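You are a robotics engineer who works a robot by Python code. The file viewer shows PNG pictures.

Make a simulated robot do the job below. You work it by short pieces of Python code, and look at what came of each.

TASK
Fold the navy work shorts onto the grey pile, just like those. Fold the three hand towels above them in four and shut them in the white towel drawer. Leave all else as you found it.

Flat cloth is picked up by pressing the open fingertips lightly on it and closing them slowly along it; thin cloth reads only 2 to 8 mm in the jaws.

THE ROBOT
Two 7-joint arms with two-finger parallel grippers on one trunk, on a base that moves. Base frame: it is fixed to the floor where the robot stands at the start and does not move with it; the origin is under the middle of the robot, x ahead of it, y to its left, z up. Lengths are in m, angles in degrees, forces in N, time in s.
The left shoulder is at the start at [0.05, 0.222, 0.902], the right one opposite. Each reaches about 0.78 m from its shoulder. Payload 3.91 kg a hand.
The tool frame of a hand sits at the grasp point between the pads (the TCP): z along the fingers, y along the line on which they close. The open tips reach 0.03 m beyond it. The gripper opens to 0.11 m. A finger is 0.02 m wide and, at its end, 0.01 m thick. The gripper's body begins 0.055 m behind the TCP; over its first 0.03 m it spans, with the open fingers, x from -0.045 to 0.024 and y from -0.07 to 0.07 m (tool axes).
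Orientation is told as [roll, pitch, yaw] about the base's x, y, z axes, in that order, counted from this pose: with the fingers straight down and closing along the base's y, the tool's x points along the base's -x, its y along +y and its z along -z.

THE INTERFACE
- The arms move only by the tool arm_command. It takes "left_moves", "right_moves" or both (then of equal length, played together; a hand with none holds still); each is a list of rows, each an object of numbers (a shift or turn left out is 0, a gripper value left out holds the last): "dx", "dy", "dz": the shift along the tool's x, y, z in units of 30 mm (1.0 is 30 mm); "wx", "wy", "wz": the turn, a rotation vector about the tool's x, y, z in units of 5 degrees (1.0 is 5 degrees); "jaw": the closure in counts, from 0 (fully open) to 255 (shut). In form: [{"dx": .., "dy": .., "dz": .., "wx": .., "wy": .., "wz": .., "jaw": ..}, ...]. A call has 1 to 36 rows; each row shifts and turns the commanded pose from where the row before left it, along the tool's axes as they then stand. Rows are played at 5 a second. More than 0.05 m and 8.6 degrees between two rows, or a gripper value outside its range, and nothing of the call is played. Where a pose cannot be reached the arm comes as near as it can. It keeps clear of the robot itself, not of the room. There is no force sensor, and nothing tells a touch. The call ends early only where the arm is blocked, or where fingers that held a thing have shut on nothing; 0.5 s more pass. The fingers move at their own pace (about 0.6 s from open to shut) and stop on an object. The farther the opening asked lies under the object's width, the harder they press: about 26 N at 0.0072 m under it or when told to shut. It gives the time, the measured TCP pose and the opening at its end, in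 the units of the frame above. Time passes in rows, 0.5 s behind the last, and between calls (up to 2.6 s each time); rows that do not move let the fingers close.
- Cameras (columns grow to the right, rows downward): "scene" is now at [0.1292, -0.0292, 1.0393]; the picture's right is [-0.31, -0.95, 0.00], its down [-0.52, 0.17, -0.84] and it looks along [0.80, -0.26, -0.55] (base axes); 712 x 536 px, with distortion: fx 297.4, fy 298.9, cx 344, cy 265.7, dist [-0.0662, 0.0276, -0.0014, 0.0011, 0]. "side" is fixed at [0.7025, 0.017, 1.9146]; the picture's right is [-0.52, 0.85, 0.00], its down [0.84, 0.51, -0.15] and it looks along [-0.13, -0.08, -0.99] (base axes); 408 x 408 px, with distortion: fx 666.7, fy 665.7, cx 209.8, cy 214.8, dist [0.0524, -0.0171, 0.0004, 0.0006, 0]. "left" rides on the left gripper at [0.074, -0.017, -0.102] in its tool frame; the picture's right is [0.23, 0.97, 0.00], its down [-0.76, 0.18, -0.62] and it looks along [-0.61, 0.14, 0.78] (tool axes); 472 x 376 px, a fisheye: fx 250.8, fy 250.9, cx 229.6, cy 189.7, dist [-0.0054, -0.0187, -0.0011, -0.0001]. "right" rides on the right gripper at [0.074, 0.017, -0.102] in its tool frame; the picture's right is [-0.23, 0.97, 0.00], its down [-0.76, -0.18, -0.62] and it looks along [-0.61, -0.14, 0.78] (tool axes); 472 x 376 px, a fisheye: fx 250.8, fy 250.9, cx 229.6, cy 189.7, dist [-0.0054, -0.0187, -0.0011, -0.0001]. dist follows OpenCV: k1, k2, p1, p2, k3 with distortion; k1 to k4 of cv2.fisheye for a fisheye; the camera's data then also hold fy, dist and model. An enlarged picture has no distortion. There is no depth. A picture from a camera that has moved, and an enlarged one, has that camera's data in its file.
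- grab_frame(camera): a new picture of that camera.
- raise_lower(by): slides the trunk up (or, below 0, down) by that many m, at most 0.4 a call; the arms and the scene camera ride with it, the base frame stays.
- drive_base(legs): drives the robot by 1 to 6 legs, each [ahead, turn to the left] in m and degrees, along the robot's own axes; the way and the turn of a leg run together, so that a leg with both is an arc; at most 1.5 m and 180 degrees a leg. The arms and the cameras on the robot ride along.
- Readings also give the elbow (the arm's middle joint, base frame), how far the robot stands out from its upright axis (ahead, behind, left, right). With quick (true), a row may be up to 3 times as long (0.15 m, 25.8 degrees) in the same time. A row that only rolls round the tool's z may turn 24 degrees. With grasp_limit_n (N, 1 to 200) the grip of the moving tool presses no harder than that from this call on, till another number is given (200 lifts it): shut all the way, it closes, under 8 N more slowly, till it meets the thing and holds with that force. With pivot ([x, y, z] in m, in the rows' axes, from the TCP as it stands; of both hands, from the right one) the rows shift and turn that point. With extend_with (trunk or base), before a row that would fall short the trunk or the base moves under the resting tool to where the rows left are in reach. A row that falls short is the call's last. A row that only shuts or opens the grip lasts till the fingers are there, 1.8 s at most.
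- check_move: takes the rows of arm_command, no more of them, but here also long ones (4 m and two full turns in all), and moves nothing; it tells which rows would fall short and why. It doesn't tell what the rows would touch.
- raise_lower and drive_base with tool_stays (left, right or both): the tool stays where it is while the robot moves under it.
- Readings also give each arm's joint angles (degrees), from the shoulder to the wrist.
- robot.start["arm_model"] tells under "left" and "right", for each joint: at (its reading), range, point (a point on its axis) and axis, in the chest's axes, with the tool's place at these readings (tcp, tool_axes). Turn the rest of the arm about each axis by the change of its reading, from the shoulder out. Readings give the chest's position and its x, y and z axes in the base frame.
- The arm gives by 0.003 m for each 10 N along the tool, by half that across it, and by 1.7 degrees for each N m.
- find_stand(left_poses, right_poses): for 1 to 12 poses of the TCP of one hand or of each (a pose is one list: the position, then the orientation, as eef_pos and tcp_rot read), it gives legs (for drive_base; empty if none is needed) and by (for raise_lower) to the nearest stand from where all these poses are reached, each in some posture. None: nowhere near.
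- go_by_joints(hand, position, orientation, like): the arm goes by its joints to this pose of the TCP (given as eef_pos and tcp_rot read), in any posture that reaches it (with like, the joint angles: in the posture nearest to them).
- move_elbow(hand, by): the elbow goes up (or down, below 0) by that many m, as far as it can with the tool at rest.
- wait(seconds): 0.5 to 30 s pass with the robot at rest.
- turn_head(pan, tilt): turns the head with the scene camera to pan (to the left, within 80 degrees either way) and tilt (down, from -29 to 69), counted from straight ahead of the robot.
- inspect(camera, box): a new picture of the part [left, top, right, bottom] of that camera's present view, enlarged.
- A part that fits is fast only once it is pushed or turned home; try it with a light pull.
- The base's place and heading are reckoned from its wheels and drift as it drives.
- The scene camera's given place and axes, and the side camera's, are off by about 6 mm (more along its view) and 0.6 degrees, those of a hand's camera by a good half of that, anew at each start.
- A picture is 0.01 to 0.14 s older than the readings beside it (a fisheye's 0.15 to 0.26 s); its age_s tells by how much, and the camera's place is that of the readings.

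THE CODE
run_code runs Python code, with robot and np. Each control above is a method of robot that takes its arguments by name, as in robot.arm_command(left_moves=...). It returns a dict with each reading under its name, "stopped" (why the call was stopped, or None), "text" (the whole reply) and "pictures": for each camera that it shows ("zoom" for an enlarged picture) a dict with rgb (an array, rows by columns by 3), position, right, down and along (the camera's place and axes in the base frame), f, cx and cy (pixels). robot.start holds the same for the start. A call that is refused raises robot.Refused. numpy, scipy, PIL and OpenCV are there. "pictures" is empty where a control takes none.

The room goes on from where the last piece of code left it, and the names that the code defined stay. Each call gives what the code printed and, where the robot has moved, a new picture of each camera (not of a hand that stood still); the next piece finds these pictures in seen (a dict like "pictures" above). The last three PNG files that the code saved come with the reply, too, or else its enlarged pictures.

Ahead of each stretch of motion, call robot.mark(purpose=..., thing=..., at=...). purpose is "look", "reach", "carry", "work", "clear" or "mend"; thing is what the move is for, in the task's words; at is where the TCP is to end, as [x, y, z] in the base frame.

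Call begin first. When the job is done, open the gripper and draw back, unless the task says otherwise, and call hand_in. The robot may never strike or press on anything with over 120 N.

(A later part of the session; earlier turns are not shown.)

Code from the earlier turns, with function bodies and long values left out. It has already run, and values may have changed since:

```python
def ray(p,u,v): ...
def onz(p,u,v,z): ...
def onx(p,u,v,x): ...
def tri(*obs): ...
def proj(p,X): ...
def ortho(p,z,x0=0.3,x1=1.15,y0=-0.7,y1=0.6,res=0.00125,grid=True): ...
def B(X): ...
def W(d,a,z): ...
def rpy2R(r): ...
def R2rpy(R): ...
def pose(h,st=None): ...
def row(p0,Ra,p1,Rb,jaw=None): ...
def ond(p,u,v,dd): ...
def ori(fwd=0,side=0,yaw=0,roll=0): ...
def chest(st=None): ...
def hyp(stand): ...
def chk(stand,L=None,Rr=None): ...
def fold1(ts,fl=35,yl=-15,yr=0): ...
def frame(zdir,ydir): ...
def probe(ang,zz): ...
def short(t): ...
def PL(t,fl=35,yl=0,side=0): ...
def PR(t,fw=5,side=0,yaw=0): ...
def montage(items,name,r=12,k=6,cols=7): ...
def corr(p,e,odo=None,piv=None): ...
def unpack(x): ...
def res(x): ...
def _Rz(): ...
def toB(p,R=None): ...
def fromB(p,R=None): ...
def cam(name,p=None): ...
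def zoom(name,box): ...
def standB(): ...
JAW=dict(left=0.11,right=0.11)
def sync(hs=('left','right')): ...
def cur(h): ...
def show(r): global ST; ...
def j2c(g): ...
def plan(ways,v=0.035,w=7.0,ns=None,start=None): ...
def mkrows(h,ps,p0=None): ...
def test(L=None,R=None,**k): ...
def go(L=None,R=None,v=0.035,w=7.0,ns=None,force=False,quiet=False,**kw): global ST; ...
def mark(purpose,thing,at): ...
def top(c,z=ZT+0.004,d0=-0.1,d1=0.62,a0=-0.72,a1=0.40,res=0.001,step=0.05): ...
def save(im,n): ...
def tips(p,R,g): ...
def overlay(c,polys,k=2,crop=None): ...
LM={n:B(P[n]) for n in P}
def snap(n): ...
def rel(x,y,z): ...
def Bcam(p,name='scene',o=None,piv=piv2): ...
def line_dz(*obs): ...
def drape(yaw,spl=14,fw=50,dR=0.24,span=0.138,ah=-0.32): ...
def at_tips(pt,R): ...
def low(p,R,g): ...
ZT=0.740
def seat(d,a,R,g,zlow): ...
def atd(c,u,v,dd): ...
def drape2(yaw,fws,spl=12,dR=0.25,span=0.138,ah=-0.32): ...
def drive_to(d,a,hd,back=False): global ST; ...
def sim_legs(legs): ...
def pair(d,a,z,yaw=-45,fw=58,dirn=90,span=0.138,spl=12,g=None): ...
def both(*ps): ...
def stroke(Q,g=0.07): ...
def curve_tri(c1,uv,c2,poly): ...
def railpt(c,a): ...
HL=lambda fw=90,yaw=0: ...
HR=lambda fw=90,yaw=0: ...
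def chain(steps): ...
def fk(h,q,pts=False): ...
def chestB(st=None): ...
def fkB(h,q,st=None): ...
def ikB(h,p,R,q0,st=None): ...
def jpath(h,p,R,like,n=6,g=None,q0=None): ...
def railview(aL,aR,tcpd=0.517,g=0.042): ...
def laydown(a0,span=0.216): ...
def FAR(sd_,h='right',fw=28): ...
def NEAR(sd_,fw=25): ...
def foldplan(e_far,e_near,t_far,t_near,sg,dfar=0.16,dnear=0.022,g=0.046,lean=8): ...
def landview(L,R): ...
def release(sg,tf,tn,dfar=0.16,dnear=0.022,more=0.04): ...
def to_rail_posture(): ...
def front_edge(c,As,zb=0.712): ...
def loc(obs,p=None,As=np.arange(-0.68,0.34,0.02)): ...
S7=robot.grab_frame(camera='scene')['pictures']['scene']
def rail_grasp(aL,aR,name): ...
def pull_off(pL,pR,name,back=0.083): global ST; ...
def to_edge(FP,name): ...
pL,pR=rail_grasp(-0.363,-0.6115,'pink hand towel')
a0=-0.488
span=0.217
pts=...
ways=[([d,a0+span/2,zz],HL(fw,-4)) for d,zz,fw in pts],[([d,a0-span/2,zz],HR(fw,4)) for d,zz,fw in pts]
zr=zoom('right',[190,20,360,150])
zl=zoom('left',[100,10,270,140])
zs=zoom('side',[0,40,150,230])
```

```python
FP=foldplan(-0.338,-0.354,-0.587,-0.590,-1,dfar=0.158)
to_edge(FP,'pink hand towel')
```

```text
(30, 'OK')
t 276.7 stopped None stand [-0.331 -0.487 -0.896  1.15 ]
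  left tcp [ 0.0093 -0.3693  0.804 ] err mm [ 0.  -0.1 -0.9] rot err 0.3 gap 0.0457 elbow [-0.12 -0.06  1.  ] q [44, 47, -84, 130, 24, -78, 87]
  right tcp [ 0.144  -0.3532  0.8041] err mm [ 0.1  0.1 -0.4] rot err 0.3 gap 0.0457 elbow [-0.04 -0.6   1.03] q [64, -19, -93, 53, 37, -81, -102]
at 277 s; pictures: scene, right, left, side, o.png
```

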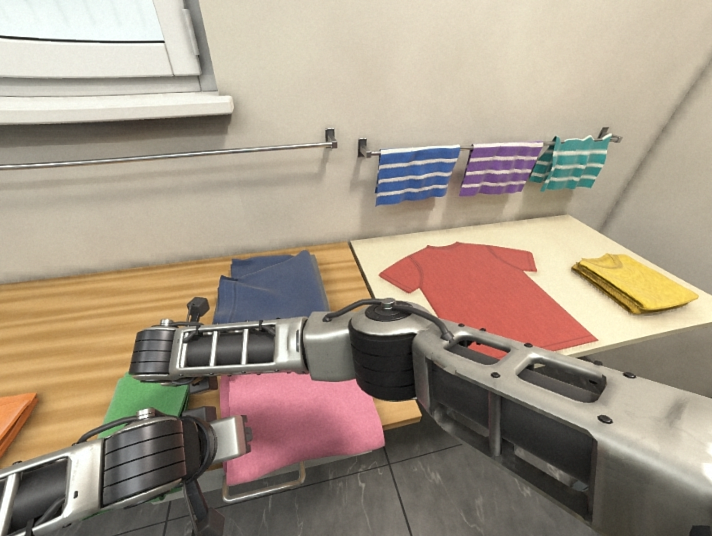

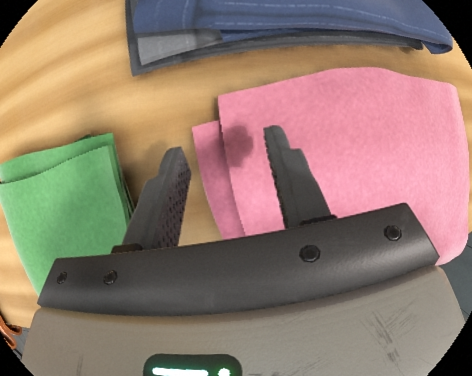

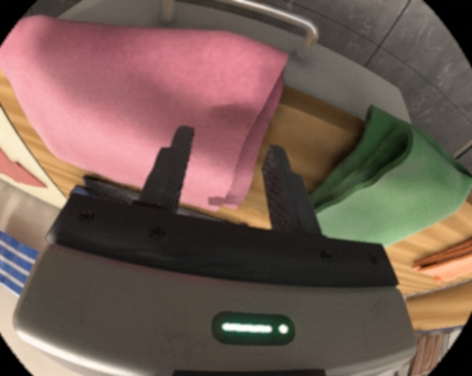

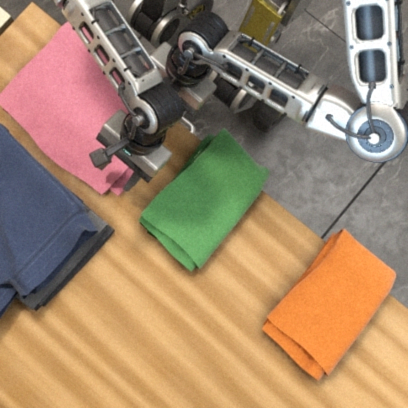

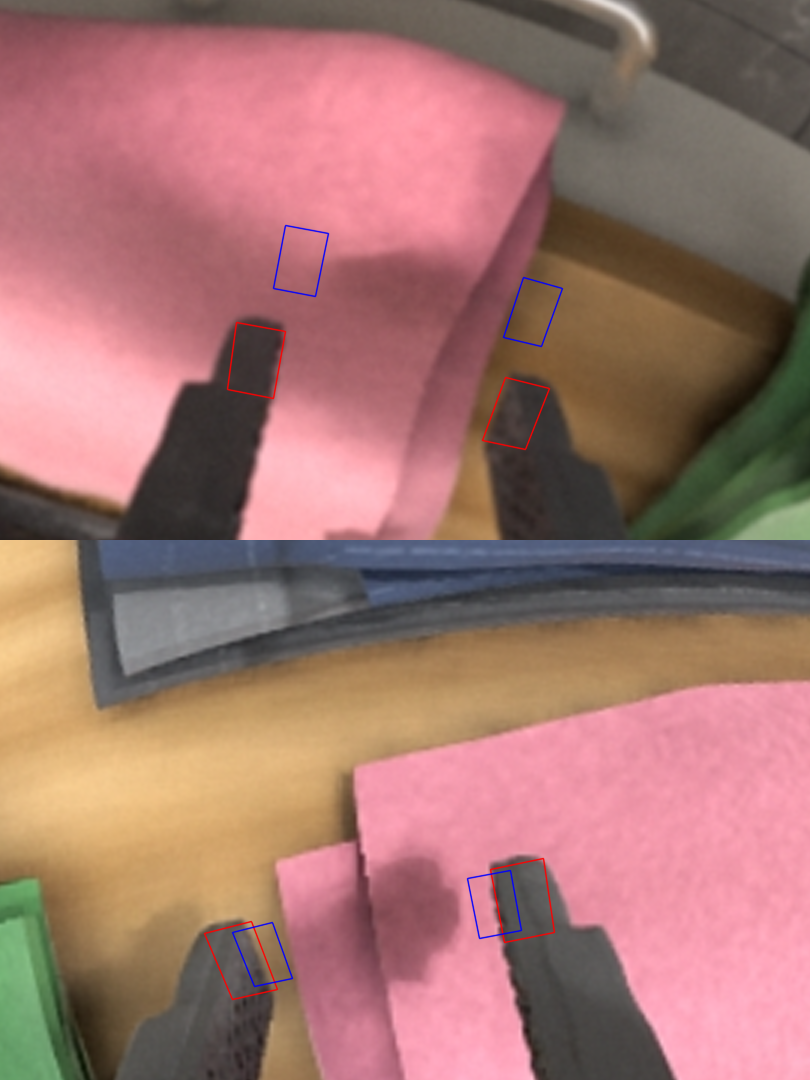

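```python
r=go([FP['near']['touch']]+FP['near']['close'],[FP['far']['touch']]+FP['far']['close'],ns=[4,6,1,2])
save(np.hstack([zoom('left',[150,40,330,200])['rgb'],zoom('right',[140,60,310,200])['rgb']]),'o.png')
assert r['left_finger_gap']>0.006 and r['right_finger_gap']>0.006
mark('work','pink hand towel',FP['far']['arc'][-1][0])
r=go(FP['near']['arc'],FP['far']['arc'],v=0.022)
```

```text
t 280.1 stopped None stand [-0.333 -0.487 -0.89   1.15 ]
  left tcp [ 0.0095 -0.3832  0.7751] err mm [0.2 1.  2.4] rot err 0.7 gap 0.0095 elbow [-0.12 -0.08  0.98] q [42, 43, -86, 125, 19, -76, 89]
  right tcp [ 0.1414 -0.3651  0.7761] err mm [-2.5  3.3  3.8] rot err 0.4 gap 0.0068 elbow [-0.04 -0.61  1.01] q [61, -18, -95, 53, 35, -78, -102]
t 284.0 stopped None stand [-0.331 -0.487 -0.89   1.15 ]
  left tcp [ 0.0096 -0.5991  0.7894] err mm [ 0.3  0.2 -0.1] rot err 0.2 gap 0.0083 elbow [-0.04 -0.38  1.02] q [63, -18, -106, 76, 45, -101, 97]
  right tcp [ 0.144  -0.5958  0.7907] err mm [0.1 0.2 1.8] rot err 0.5 gap 0.0067 elbow [-0.09 -0.89  1.01] q [54, 41, -84, 102, 39, -50, -104]
at 284 s; pictures: scene, right, left, side, o.png
```

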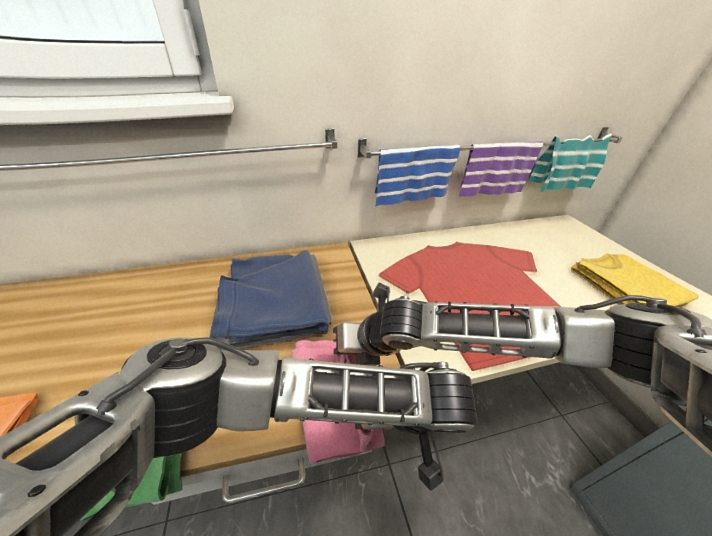

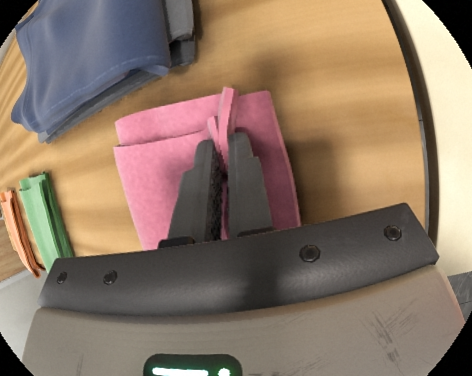

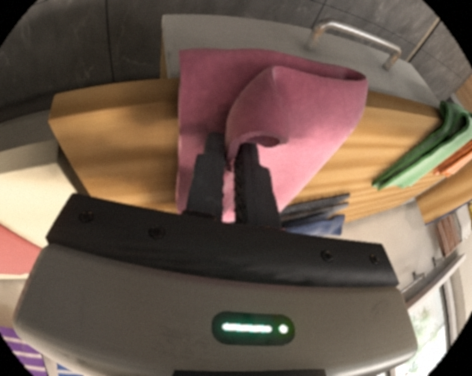

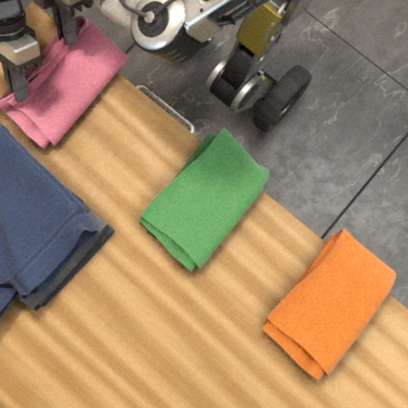

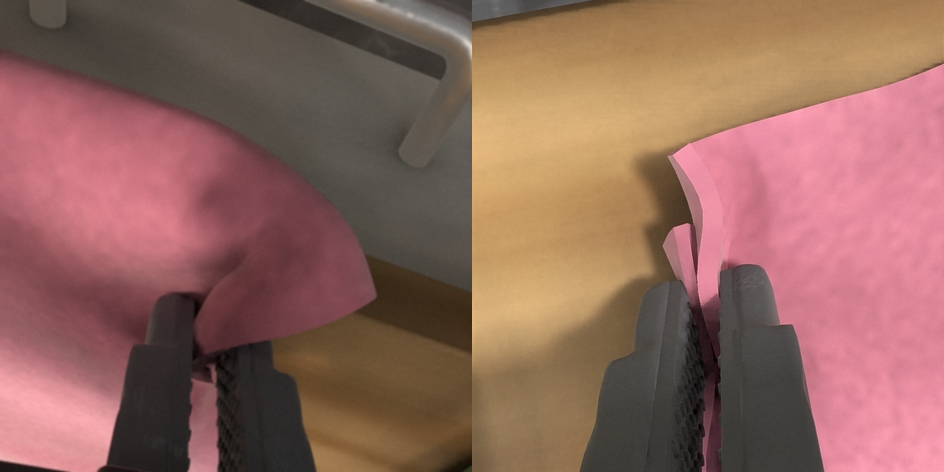

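```python
RE=release(-1,-0.587,-0.590,dfar=0.158)
mark('clear','pink hand towel',RE['far'][-1][0])
r=go(RE['near'],RE['far'],ns=[3,4,3])
save(top(snap('side'),z=ZT+0.012,a0=-0.70,a1=0.2,d0=-0.1,d1=0.3,res=0.0009),'b.png')
zh=zoom('scene',[150,420,400,530]);save(zh['rgb'],'s.png')
zl=zoom('left',[240,0,472,150]);save(zl['rgb'],'l.png')
```

```text
t 286.6 stopped None stand [-0.331 -0.487 -0.89   1.149]
  left tcp [-0.0115 -0.6514  0.8421] err mm [-0.8 -0.5 -0.1] rot err 0.1 gap 0.0344 elbow [-0.03 -0.38  1.03] q [66, -17, -98, 86, 43, -97, 105]
  right tcp [ 0.1437 -0.6478  0.8412] err mm [-0.2  0.2 -0.3] rot err 0.2 gap 0.0337 elbow [-0.08 -0.9   1.05] q [64, 44, -85, 109, 42, -71, -109]
at 287 s; pictures: scene, right, left, side, b.png, s.png, l.png
```

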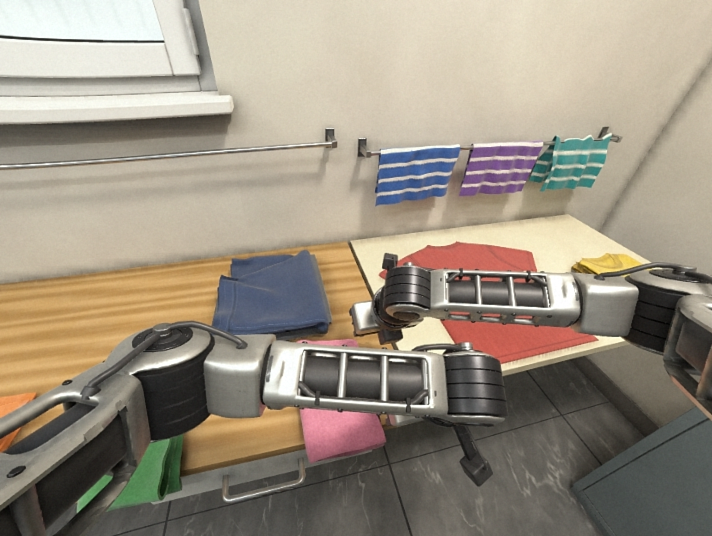

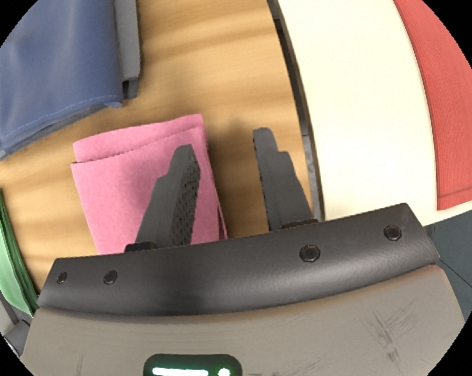

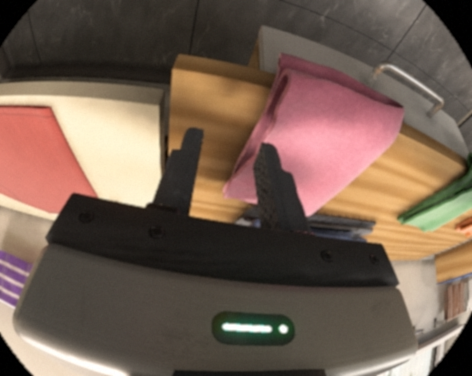

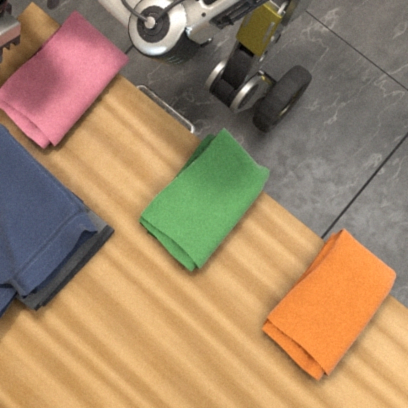

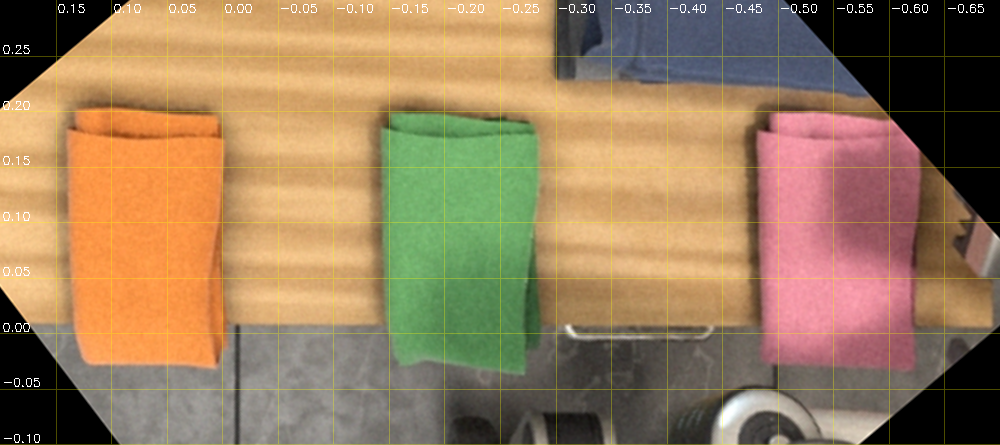

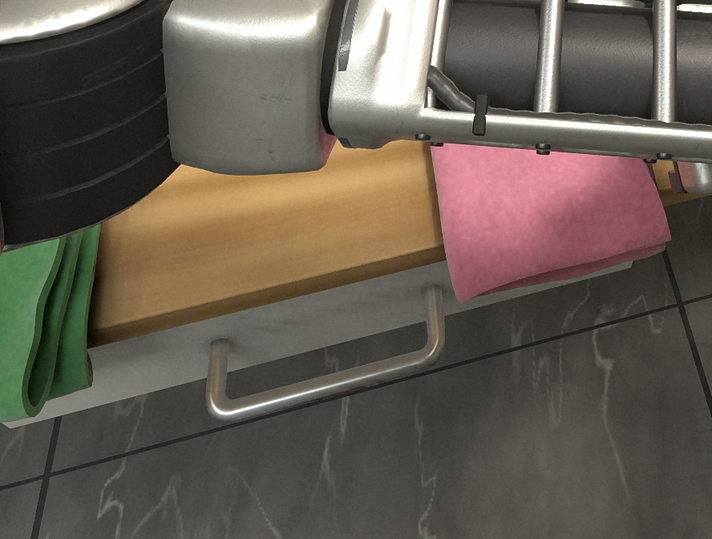

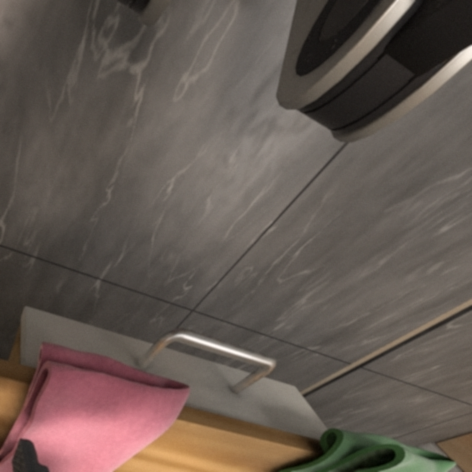

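```python
sdc=snap('side');cl=snap('left');c9=snap('scene')
print('handle L corner',tri((zh,220,412),(zl,272,365),(sdc,192,129)))
print('handle R corner',tri((zh,432,357),(zl,176,337),(sdc,141,87)))
print('foot L',tri((zh,219,342),(zl,237,388)),'foot R',tri((zh,433,289),(zl,146,363)))
print('front bottom R',tri((zh,632,267),(zl,24,308)),'front bottom L',tri((zh,5,427),(zl,297,387)))
print('pink low R',tri((zh,665,250),(zl,43,345)),'pink top R',tri((zh,670,240),(sdc,77,12)),'pink L',tri((zh,461,302),(zl,188,387),(sdc,128,60)))
print('green low R',tri((zh,92,386),(sdc,212,134)),'green top R',tri((zh,33,416),(sdc,224,128)))
c5=cam('scene',S7)
z=zoom('side',[170,100,300,200]);save(z['rgb'],'g.png')
z2=zoom('left',[380,130,472,230]);save(z2['rgb'],'g2.png')
```

```text
handle L corner (array([-0.0209, -0.3348,  0.6484]), [0.0034, 0.0024, 0.0026])
handle R corner (array([-0.0216, -0.466 ,  0.6494]), [0.0041, 0.0026, 0.0025])
foot L (array([ 0.0134, -0.3341,  0.6505]), [0.0008, 0.0008]) foot R (array([ 0.0105, -0.4735,  0.6554]), [0.0007, 0.0007])
front bottom R (array([ 0.0145, -0.6194,  0.598 ]), [0.0023, 0.0023]) front bottom L (array([ 0.0162, -0.187 ,  0.5981]), [0.0006, 0.0006])
pink low R (array([-0.0259, -0.6191,  0.7324]), [0.0016, 0.0016]) pink top R (array([-0.0309, -0.617 ,  0.7535]), [0.0017, 0.0017]) pink L (array([-0.0266, -0.4909,  0.7387]), [0.0027, 0.0017, 0.0017])
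green low R (array([-0.0186, -0.2858,  0.7235]), [0.0017, 0.0017]) green top R (array([-0.0351, -0.2708,  0.753 ]), [0.001, 0.001])
at 287 s; pictures: g.png, g2.png
```

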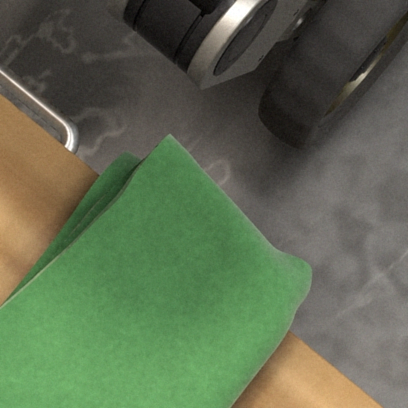

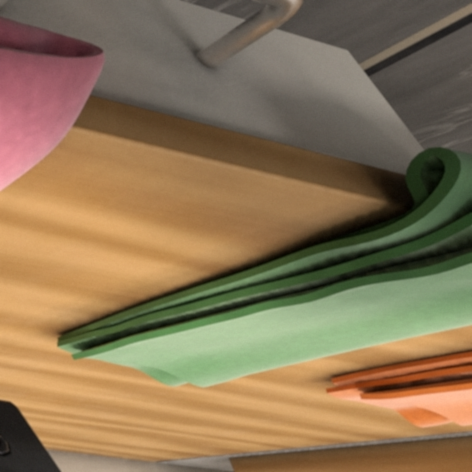

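```python
s=standB();HB=np.array([-0.022,-0.403,0.649])
QH=HL(58,0);gH=HB-QH[:,2]*0.017
sA=(-0.50,s[1],s[2],1.0);sB=(-0.64,s[1],s[2],1.0)
c_,Rc_=chestB();relp=lambda v,st=None:(chestB(st)[0]+chestB(st)[1]@np.array(v))
parkR=lambda st:(relp([0.40,-0.17,-0.16],st),HR(68,0))
wl,ql,e1=jpath('left',relp([0.40,0.085,-0.26]),HL(56,0),[60,25,-110,120,0,-80,20],4,0.036)
wr,qr,e2=jpath('right',*parkR(None),[65,35,-90,115,0,-70,0],4,0.05)
print(ql.round(),qr.round(),e1,e2,[w[0].round(2) for w in wl],[w[0].round(2) for w in wr]);print(test(wl,wr,w=8.3))
steps=[(s,l,r_) for l,r_ in zip(wl,wr)]+[(sA,(gH-QH[:,2]*0.04,QH),parkR(sA)),(sA,(gH,QH),parkR(sA)),(sB,(gH+[-0.22,0,0],QH),parkR(sB)),(sB,(gH+[-0.29,0,0],QH),parkR(sB)),(sB,(gH+[-0.31,0,0.03],QH),parkR(sB))]
print(chain(steps))
steps=steps[:-2]+[(sB,([-0.2,-0.25,0.85],HL(70)),parkR(sB)),(sB,([-0.026,-0.215,0.75],HL(75,10)),([-0.026,-0.555,0.75],HR(75))),(sB,([-0.026,0.07,0.75],HL(75,12)),parkR(sB))]
print(chain(steps))
```

```text
[  69.   32. -107.  130.    4.  -97.   15.] [ 51.  54. -78. 144.  -7. -88.  -7.] 0.0006727628761812879 17.492065179423665 [array([ 0.03, -0.59,  0.84]), array([ 0.06, -0.53,  0.85]), array([ 0.07, -0.46,  0.86]), array([ 0.07, -0.41,  0.89])] [array([ 0.13, -0.65,  0.86]), array([ 0.12, -0.65,  0.89]), array([ 0.1 , -0.65,  0.93]), array([ 0.07, -0.66,  0.99])]
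(14, 'right : row 13, 14 (row 13: joint 4 at its end ; short by 0.009 m and 3.0 degrees; the last pose is in reach with the trunk moved ')
left : row 9 (row 9: the arm would meet the robot's body; short by 0.009 m and 0.0 degrees ; right : row 4, 5, 6, 7, 8, 9 (row 4: joint 4 at its end ; short by 0.021 m and 8.0 degrees; the last pose is in reach with the tru
right : row 4, 5, 6, 7, 8, 10 (row 4: joint 4 at its end ; short by 0.021 m and 8.0 degrees; the last pose is in reach with the tr
at 287 s; pictures: scene, side
```

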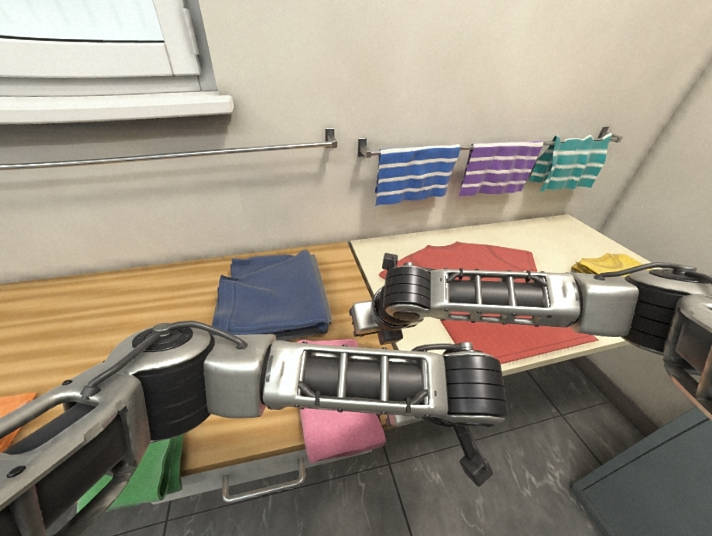

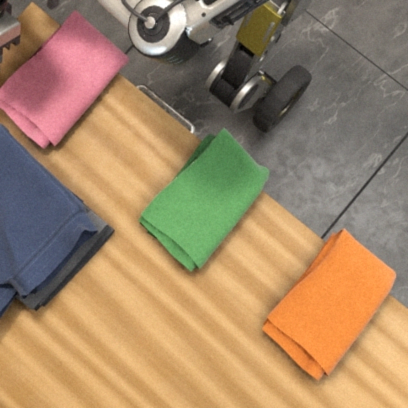

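```python
parkR=lambda st:(relp([0.46,-0.19,-0.17],st),HR(68,0))
wr,qr,e2=jpath('right',*parkR(None),[65,35,-90,115,0,-70,0],4,0.05)
t=test(wl,wr,w=8.3);print(t,e2)
mark('reach','white towel drawer',gH)
r=go(wl,wr,w=8.3,quiet=True)
r=robot.drive_base(legs=[[-0.17,0]]);ST=r;sync()
r=robot.raise_lower(by=-0.15);ST=r;sync();show(r)
r=robot.turn_head(pan=12,tilt=45);ST=r
c=snap('scene')
it=[(n,c,*proj(c,LM[n])[0]) for n in ('tabR','tabL')]
print([(i[0],round(i[2],1),round(i[3],1)) for i in it])
montage(it,'m.png',r=14,k=6,cols=6)
```

```text
(13, 'OK') 0.0008984558319379949
t 293.8 stopped None stand [-0.497 -0.484 -0.85   1.   ]
  left tcp [-0.0964 -0.4055  0.7386] err mm [0. 0. 0.] rot err 0.0 gap 0.0344 elbow [-0.15 -0.19  1.01] q [95, 17, -133, 130, 18, -91, 44]
  right tcp [-0.0396 -0.6815  0.8291] err mm [0. 0. 0.] rot err 0.0 gap 0.0497 elbow [-0.33 -0.94  0.86] q [39, 55, -60, 136, -3, -75, -16]
[('tabR', np.float64(516.8), np.float64(287.0)), ('tabL', np.float64(22.8), np.float64(216.8))]
at 295 s; pictures: scene, right, left, side, m.png
```

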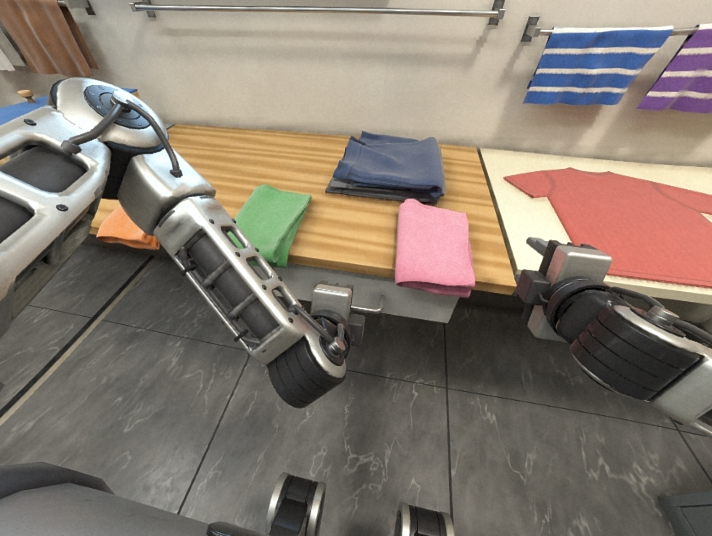

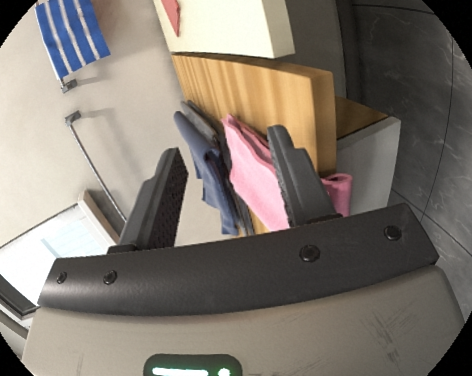

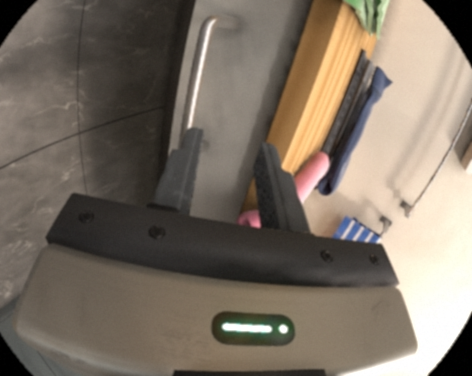

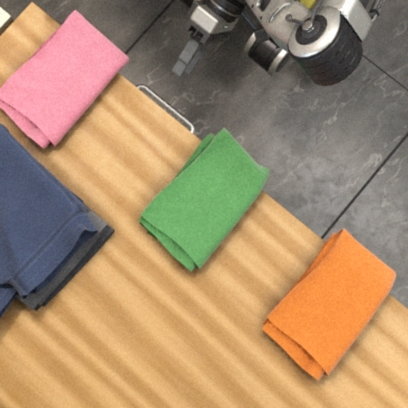

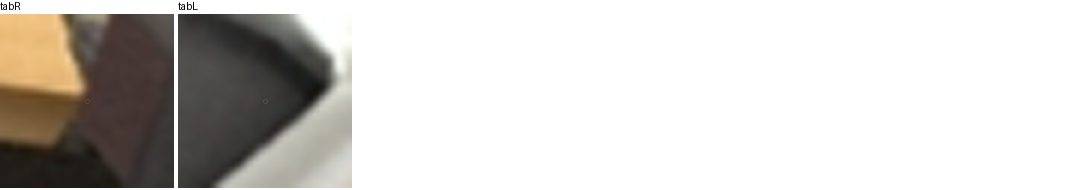

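```python
cl=cam('left');c=cam('scene')
print(tri((cl,209,21),(sdc,192,129),(zh,220,412)),tri((c,380,311),(sdc,141,87),(zh,432,357)))
bar=[(np.array([[HB[0],x,HB[2]],[HB[0],x+0.01,HB[2]]]),(255,0,0)) for x in np.arange(-0.465,-0.34,0.01)]
save(overlay(cl,bar+[(t,(0,0,255)) for t in tips(gH,QH,0.034)],k=3,crop=(120,0,330,190)),'o.png')
print(tri((cl,197,70),(zh,290,395)))
```

```text
(array([-0.0202, -0.335 ,  0.6429]), [0.0013, 0.0007, 0.0017]) (array([-0.0211, -0.4691,  0.6423]), [0.0033, 0.0018, 0.0022])
(array([-0.0237, -0.3791,  0.6458]), [0.0002, 0.0002])
at 295 s; pictures: o.png
```

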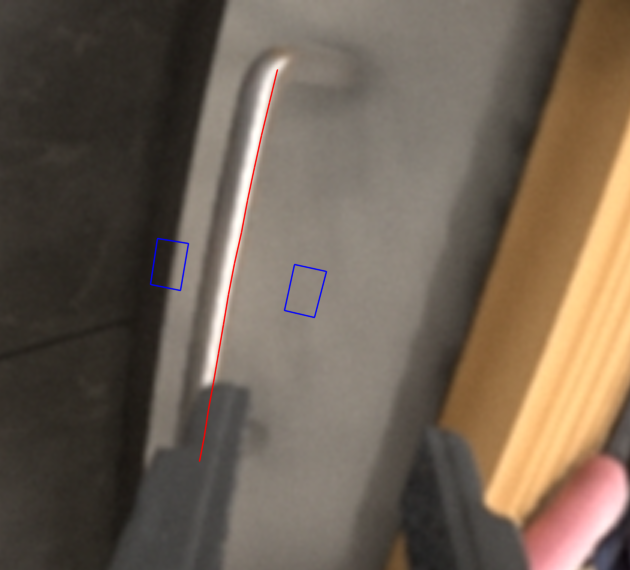

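```python
HB=np.array([-0.0225,-0.402,0.6445]);gH=HB-QH[:,2]*0.015
mark('reach','white towel drawer',gH)
r=go([(gH-QH[:,2]*0.04,QH,0.034),(gH,),(None,None,0.0),(None,)],None,ns=[3,3,1,1])
assert 0.006<r['left_finger_gap']<0.016
mark('work','white towel drawer',gH+[-0.22,0,0])
r=robot.drive_base(legs=[[-0.145,0]]);ST=r;sync();show(r)
```

```text
t 297.2 stopped None stand [-0.497 -0.484 -0.85   1.   ]
  left tcp [-0.0342 -0.4016  0.6537] err mm [1.  0.4 1.3] rot err 0.1 gap 0.0117 elbow [-0.18 -0.16  0.92] q [75, 23, -125, 108, 2, -80, 32]
  right tcp [-0.0397 -0.6816  0.8284] err mm [-0.1 -0.  -0.7] rot err 0.1 gap 0.0497 elbow [-0.33 -0.94  0.86] q [39, 55, -60, 136, -3, -75, -16]
t 298.8 stopped None stand [-0.64  -0.482 -0.734  1.   ]
  left tcp [-0.1792 -0.4004  0.6537] err mm [0. 0. 0.] rot err 0.0 gap 0.0119 elbow [-0.32 -0.16  0.92] q [75, 23, -125, 108, 1, -81, 32]
  right tcp [-0.1814 -0.6787  0.8284] err mm [0. 0. 0.] rot err 0.0 gap 0.0497 elbow [-0.47 -0.94  0.86] q [39, 55, -60, 136, -3, -75, -16]
at 299 s; pictures: scene, right, left, side
```

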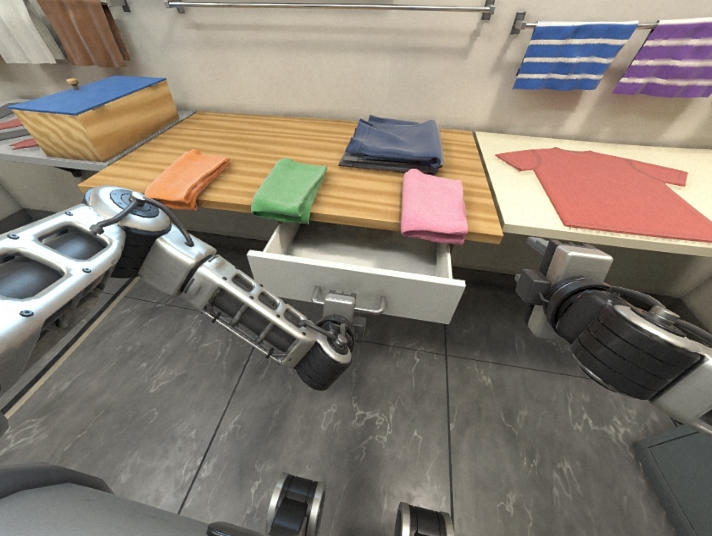

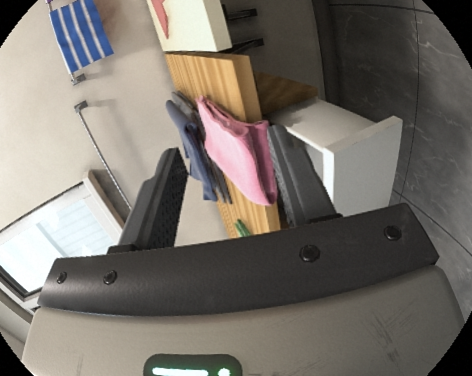

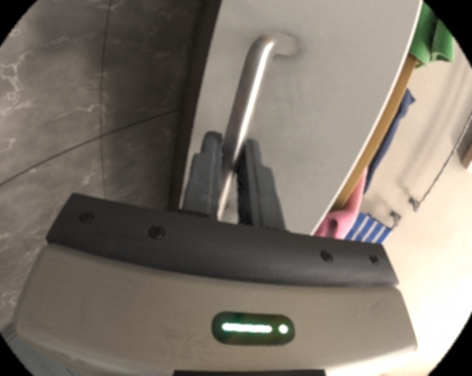

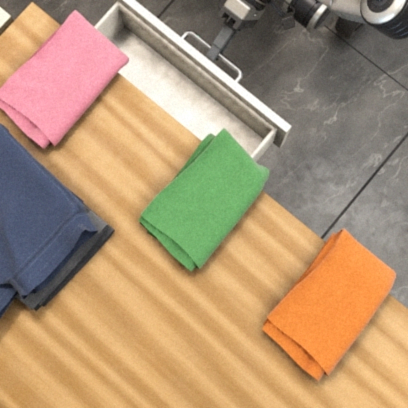

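```python
zs=zoom('side',[95,0,305,175]);save(zs['rgb'],'d.png')
zc=zoom('scene',[235,200,475,330]);save(zc['rgb'],'s.png')
zr=zoom('right',[230,40,430,200]);save(zr['rgb'],'r.png')
```

```text
at 299 s; pictures: d.png, s.png, r.png
```

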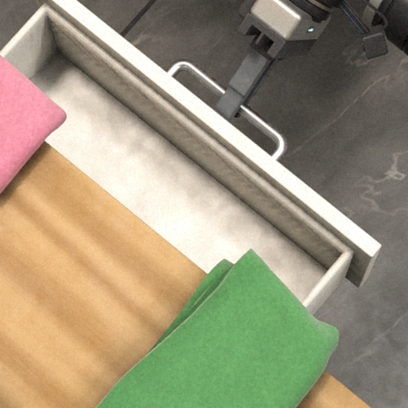

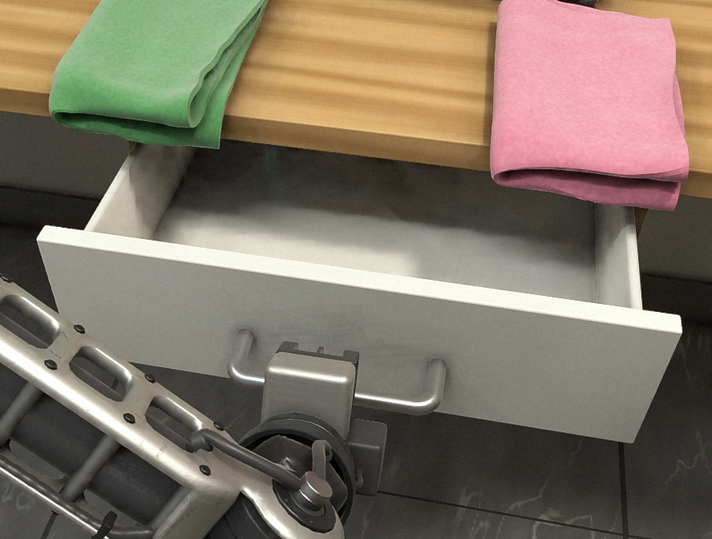

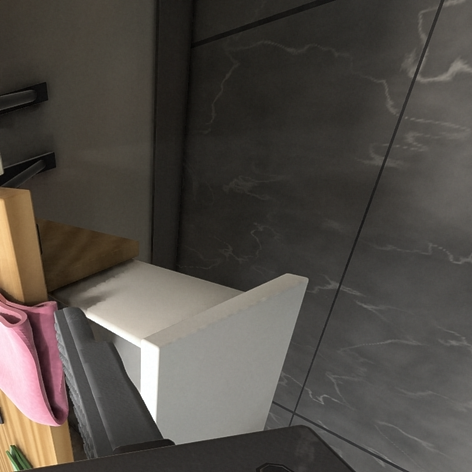

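```python
print('front top L',tri((zs,381,246),(zc,37,240)))
print('front top R',tri((zc,681,335),(zr,159,348)),'front bottom R',tri((zc,633,442),(zr,308,279)))
def ata(c,u,v,aa):
    o,d=ray(c,u,v);return o+d*(aa-o[1])/d[1]
for zz in (0.69,0.70): print('rim',zz,'L inner',onz(zs,344,251,zz),'R inner',onz(zs,50,8,zz),'| scene L inner',onz(zc,95,232,zz),'R inner',onz(zc,629,306,zz))
for zz in (0.60,0.61,0.62): print('floor',zz,'R corner',onz(zs,58,52,zz),'L',onz(zs,328,268,zz),'| scene L',onz(zc,153,238,zz),'R',onz(zc,596,300,zz))
pl_=cur('left')[0]
r=go([(pl_+[-0.09,0,0],)],None,v=0.018)
```

```text
front top L (array([-0.1269, -0.1844,  0.7097]), [0.0015, 0.0015])
front top R (array([-0.1291, -0.6176,  0.7114]), [0.0012, 0.0012]) front bottom R (array([-0.1289, -0.6173,  0.5932]), [0.0007, 0.0007])
rim 0.69 L inner [-0.1067 -0.2092  0.69  ] R inner [-0.1128 -0.592   0.69  ] | scene L inner [-0.0907 -0.2105  0.69  ] R inner [-0.0901 -0.593   0.69  ]
rim 0.7 L inner [-0.1039 -0.2082  0.7   ] R inner [-0.11   -0.5879  0.7   ] | scene L inner [-0.1008 -0.2164  0.7   ] R inner [-0.1002 -0.59    0.7   ]
floor 0.6 R corner [-0.1061 -0.5905  0.6   ] L [-0.1068 -0.2199  0.6   ] | scene L [ 0.0027 -0.2104  0.6   ] R [ 0.0024 -0.5932  0.6   ]
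floor 0.61 R corner [-0.1035 -0.5866  0.61  ] L [-0.1042 -0.2189  0.61  ] | scene L [-0.0075 -0.2153  0.61  ] R [-0.0077 -0.5907  0.61  ]
floor 0.62 R corner [-0.1009 -0.5827  0.62  ] L [-0.1016 -0.2178  0.62  ] | scene L [-0.0176 -0.2202  0.62  ] R [-0.0179 -0.5883  0.62  ]
t 300.2 stopped None stand [-0.64  -0.482 -0.74   1.   ]
  left tcp [-0.2684 -0.4001  0.6536] err mm [ 0.8  0.3 -0.1] rot err 0.2 gap 0.0119 elbow [-0.33 -0.16  0.88] q [67, 24, -126, 121, -7, -97, 33]
  right tcp [-0.1816 -0.6784  0.8284] err mm [-0.1  0.3  0. ] rot err 0.1 gap 0.0497 elbow [-0.47 -0.94  0.86] q [39, 55, -60, 136, -3, -75, -16]
at 300 s; pictures: scene, left, side
```

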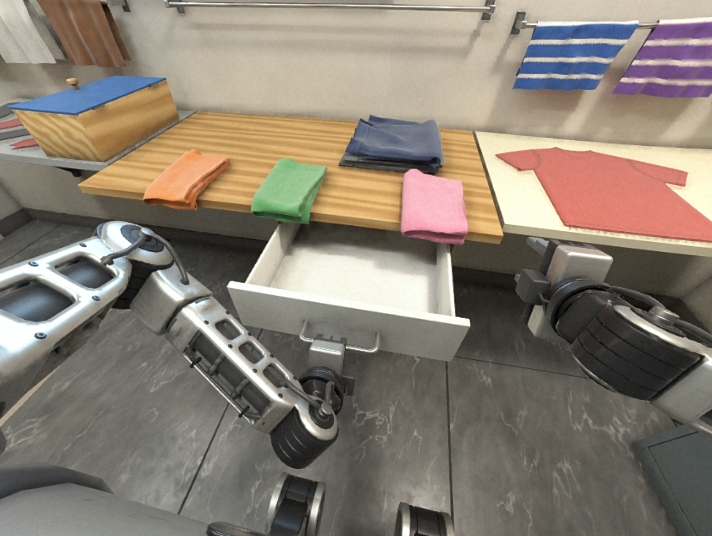

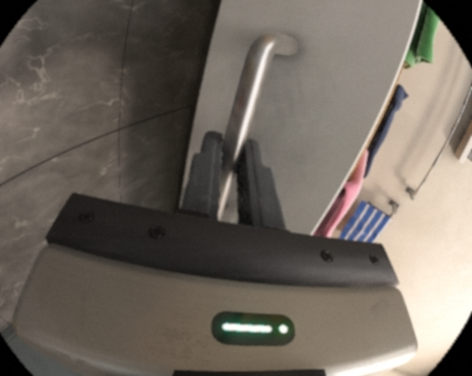

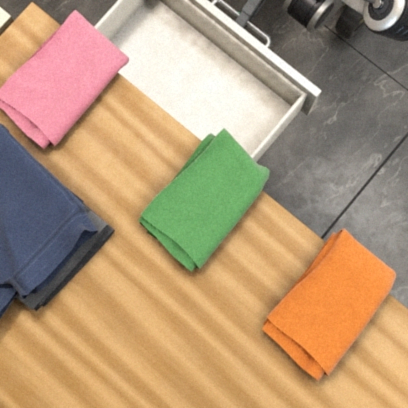

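```python
mark('work','white towel drawer',pl_+[-0.146,0,0])
r=go([(pl_+[-0.118,0,0],)],None,v=0.014,grasp_limit_n=12)
e=toB(pose('left')[0])[0]-cur('left')[0][0]
if e<0.003: r=go([(pl_+[-0.146,0,0],)],None,v=0.014)
```

```text
t 301.0 stopped None stand [-0.64  -0.482 -0.74   1.   ]
  left tcp [-0.2965 -0.4     0.6537] err mm [0.7 0.4 0. ] rot err 0.2 gap 0.0119 elbow [-0.35 -0.16  0.86] q [62, 24, -125, 124, -10, -102, 31]
  right tcp [-0.1816 -0.6784  0.8283] err mm [-0.1  0.3 -0.1] rot err 0.1 gap 0.0497 elbow [-0.47 -0.94  0.86] q [39, 55, -60, 136, -3, -75, -16]
t 301.8 stopped None stand [-0.64  -0.482 -0.74   0.999]
  left tcp [-0.3247 -0.3999  0.6538] err mm [0.5 0.5 0.1] rot err 0.3 gap 0.0119 elbow [-0.37 -0.15  0.83] q [54, 26, -121, 126, -18, -106, 25]
  right tcp [-0.1817 -0.6784  0.8283] err mm [-0.2  0.3 -0.1] rot err 0.1 gap 0.0497 elbow [-0.47 -0.94  0.86] q [39, 55, -60, 136, -3, -75, -16]
at 302 s; pictures: scene, left, side
```

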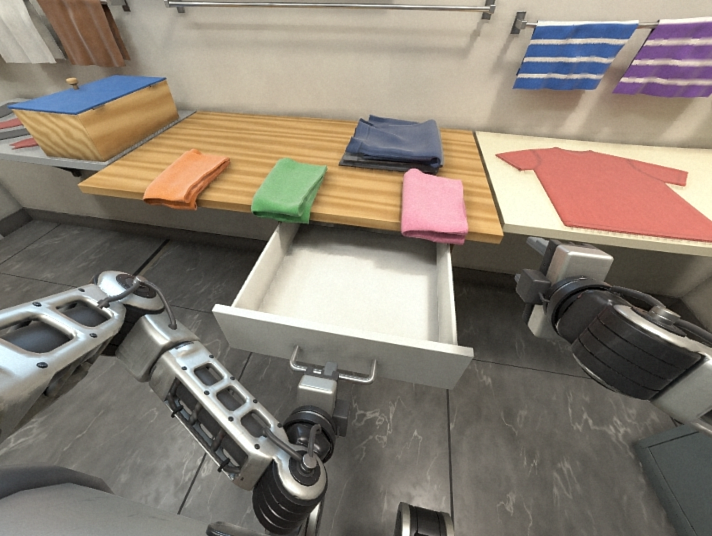

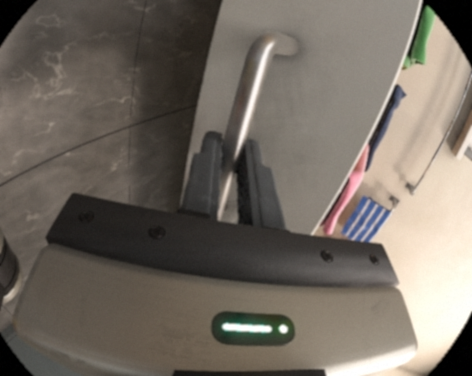

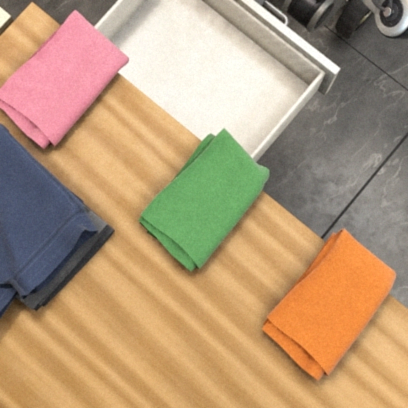

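```python
ZF=0.605;DC=-0.163
def T(p,Q,g=None): return (at_tips(p,Q),Q,g)
def pickways(a,yaw=0,z0=0.737,dt=0.0):
    Q=HL(70,yaw)
    return dict(pre=T([dt-0.06,a,z0+0.006],Q,0.056),inn=T([dt,a,z0],Q,0.056),close=[T([dt,a,0.747],Q,0.018),T([dt,a,0.749],Q,0.0),(None,)])
def carryways(a,yaw=0,h=0.0):
    return [T([-0.005,a,0.83],HL(66,yaw)),T([-0.03,a-0.01*np.sign(a+0.5),0.945],HL(60,yaw-12)),T([-0.12,(a-0.56)/2-0.03,0.96],HL(55,-58)),T([DC,-0.562,0.90+h/2],HL(52,-88)),T([DC,-0.562,ZF+h+0.225],HL(50,-90))]
def layways(h=0.0,da=0.0):
    return [T([DC,a+da,ZF+h+zz],HL(fw,-90)) for a,zz,fw in ((-0.552,0.205,47),(-0.515,0.192,44),(-0.475,0.166,40),(-0.425,0.118,35),(-0.382,0.062,31),(-0.354,0.020,29))]
pl_,Ql=cur('left')
off_=[(None,None,0.03),(pl_+[-0.012,0,0.03],HL(44),0.03),(pl_+[0.0,0.025,0.12],HL(42),0.04),([-0.22,-0.29,0.80],HL(58),0.056)]
PK=pickways(-0.216)
print([t.round(3) for t in tips(off_[1][0],off_[1][1],0.03)][0].mean(0),[t.round(3) for t in tips(off_[1][0],off_[1][1],0.03)][1].mean(0))
print(test(off_+[PK['pre']]),test(off_+[PK['pre'],PK['inn']]+carryways(-0.216)+layways()))
```

```text
[-0.3305 -0.4     0.6485] [-0.302 -0.4    0.676]
(16, 'left : row 6, 7, 8 (row 6: joint 4 at its end ; short by 0.014 m and 0.0 degrees') (50, 'left : row 5, 6, 7, 8 (row 5: joint 4 at its end ; short by 0.041 m and 1.0 degrees')
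at 302 s; pictures: scene, side
```

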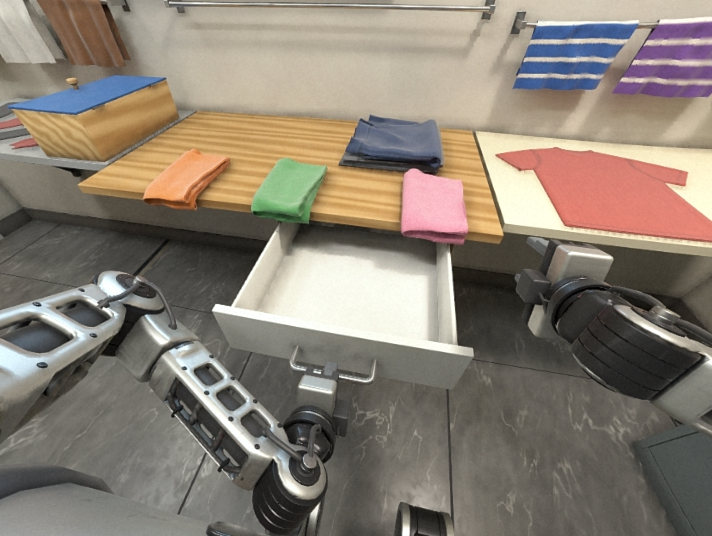

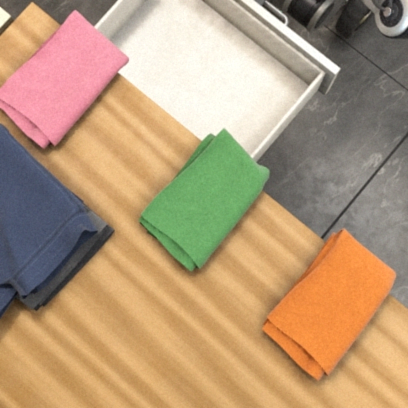

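```python
off_=[(None,None,0.03),(pl_+[-0.015,0,0.014],HL(52),0.03),(pl_+[-0.010,0,0.045],HL(38),0.03),(pl_+[0.012,0.0,0.125],HL(26),0.04),([-0.215,-0.33,0.80],HL(48),0.056)]
pl=plan({'left':off_+[PK['pre']]})['left']
bar=np.array([-0.3125,0.6445])
for p,Q,g in pl[:14]:
    tp=np.vstack(tips(p,Q,g));print(np.round(np.min(np.linalg.norm(tp[:,[0,2]]-bar,axis=1)),3),tp[:,0].max().round(3),tp[:,2].min().round(3),end=' | ')
t=test(off_+[PK['pre']]);print(t,test(off_+[PK['pre'],PK['inn']]+carryways(-0.216)+layways()))
if t[1]=='OK':
    mark('clear','white towel drawer',off_[2][0])
    r=go(off_[:3],None,grasp_limit_n=200,quiet=True)
    mark('reach','green hand towel',PK['inn'][0])
    r=go(off_[3:]+[PK['pre']],None)
    def pickview(PK):
        p,Q=toB(*pose('left'))
        save(overlay(snap('left'),[(t,(255,0,0)) for t in tips(p,Q,JAW['left'])]+[(t,(0,0,255)) for t in tips(*PK['inn'])]+[(t,(255,255,0)) for t in tips(*PK['close'][1][:2],0.012)],k=4,crop=(120,10,350,190)),'o.png')
    pickview(PK)
```

```text
0.02 -0.287 0.617 | 0.015 -0.301 0.63 | 0.017 -0.3 0.643 | 0.027 -0.297 0.66 | 0.048 -0.291 0.686 | 0.076 -0.283 0.718 | 0.095 -0.273 0.739 | 0.101 -0.253 0.745 | 0.11 -0.225 0.75 | 0.126 -0.194 0.752 | 0.143 -0.167 0.752 | 0.16 -0.144 0.749 | 0.178 -0.119 0.741 | 0.198 -0.096 0.731 | (17, 'OK') (51, 'OK')
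t 306.2 stopped None stand [-0.64  -0.482 -0.74   1.   ]
  left tcp [-0.088  -0.2166  0.7526] err mm [ 0.2 -0.6 -0.7] rot err 0.3 gap 0.056 elbow [-0.44 -0.01  0.92] q [62, 61, -92, 109, -12, -50, 9]
  right tcp [-0.1817 -0.6785  0.8283] err mm [-0.2  0.2 -0.1] rot err 0.1 gap 0.0497 elbow [-0.47 -0.94  0.86] q [39, 55, -60, 136, -3, -75, -16]
at 306 s; pictures: scene, left, side, o.png
```

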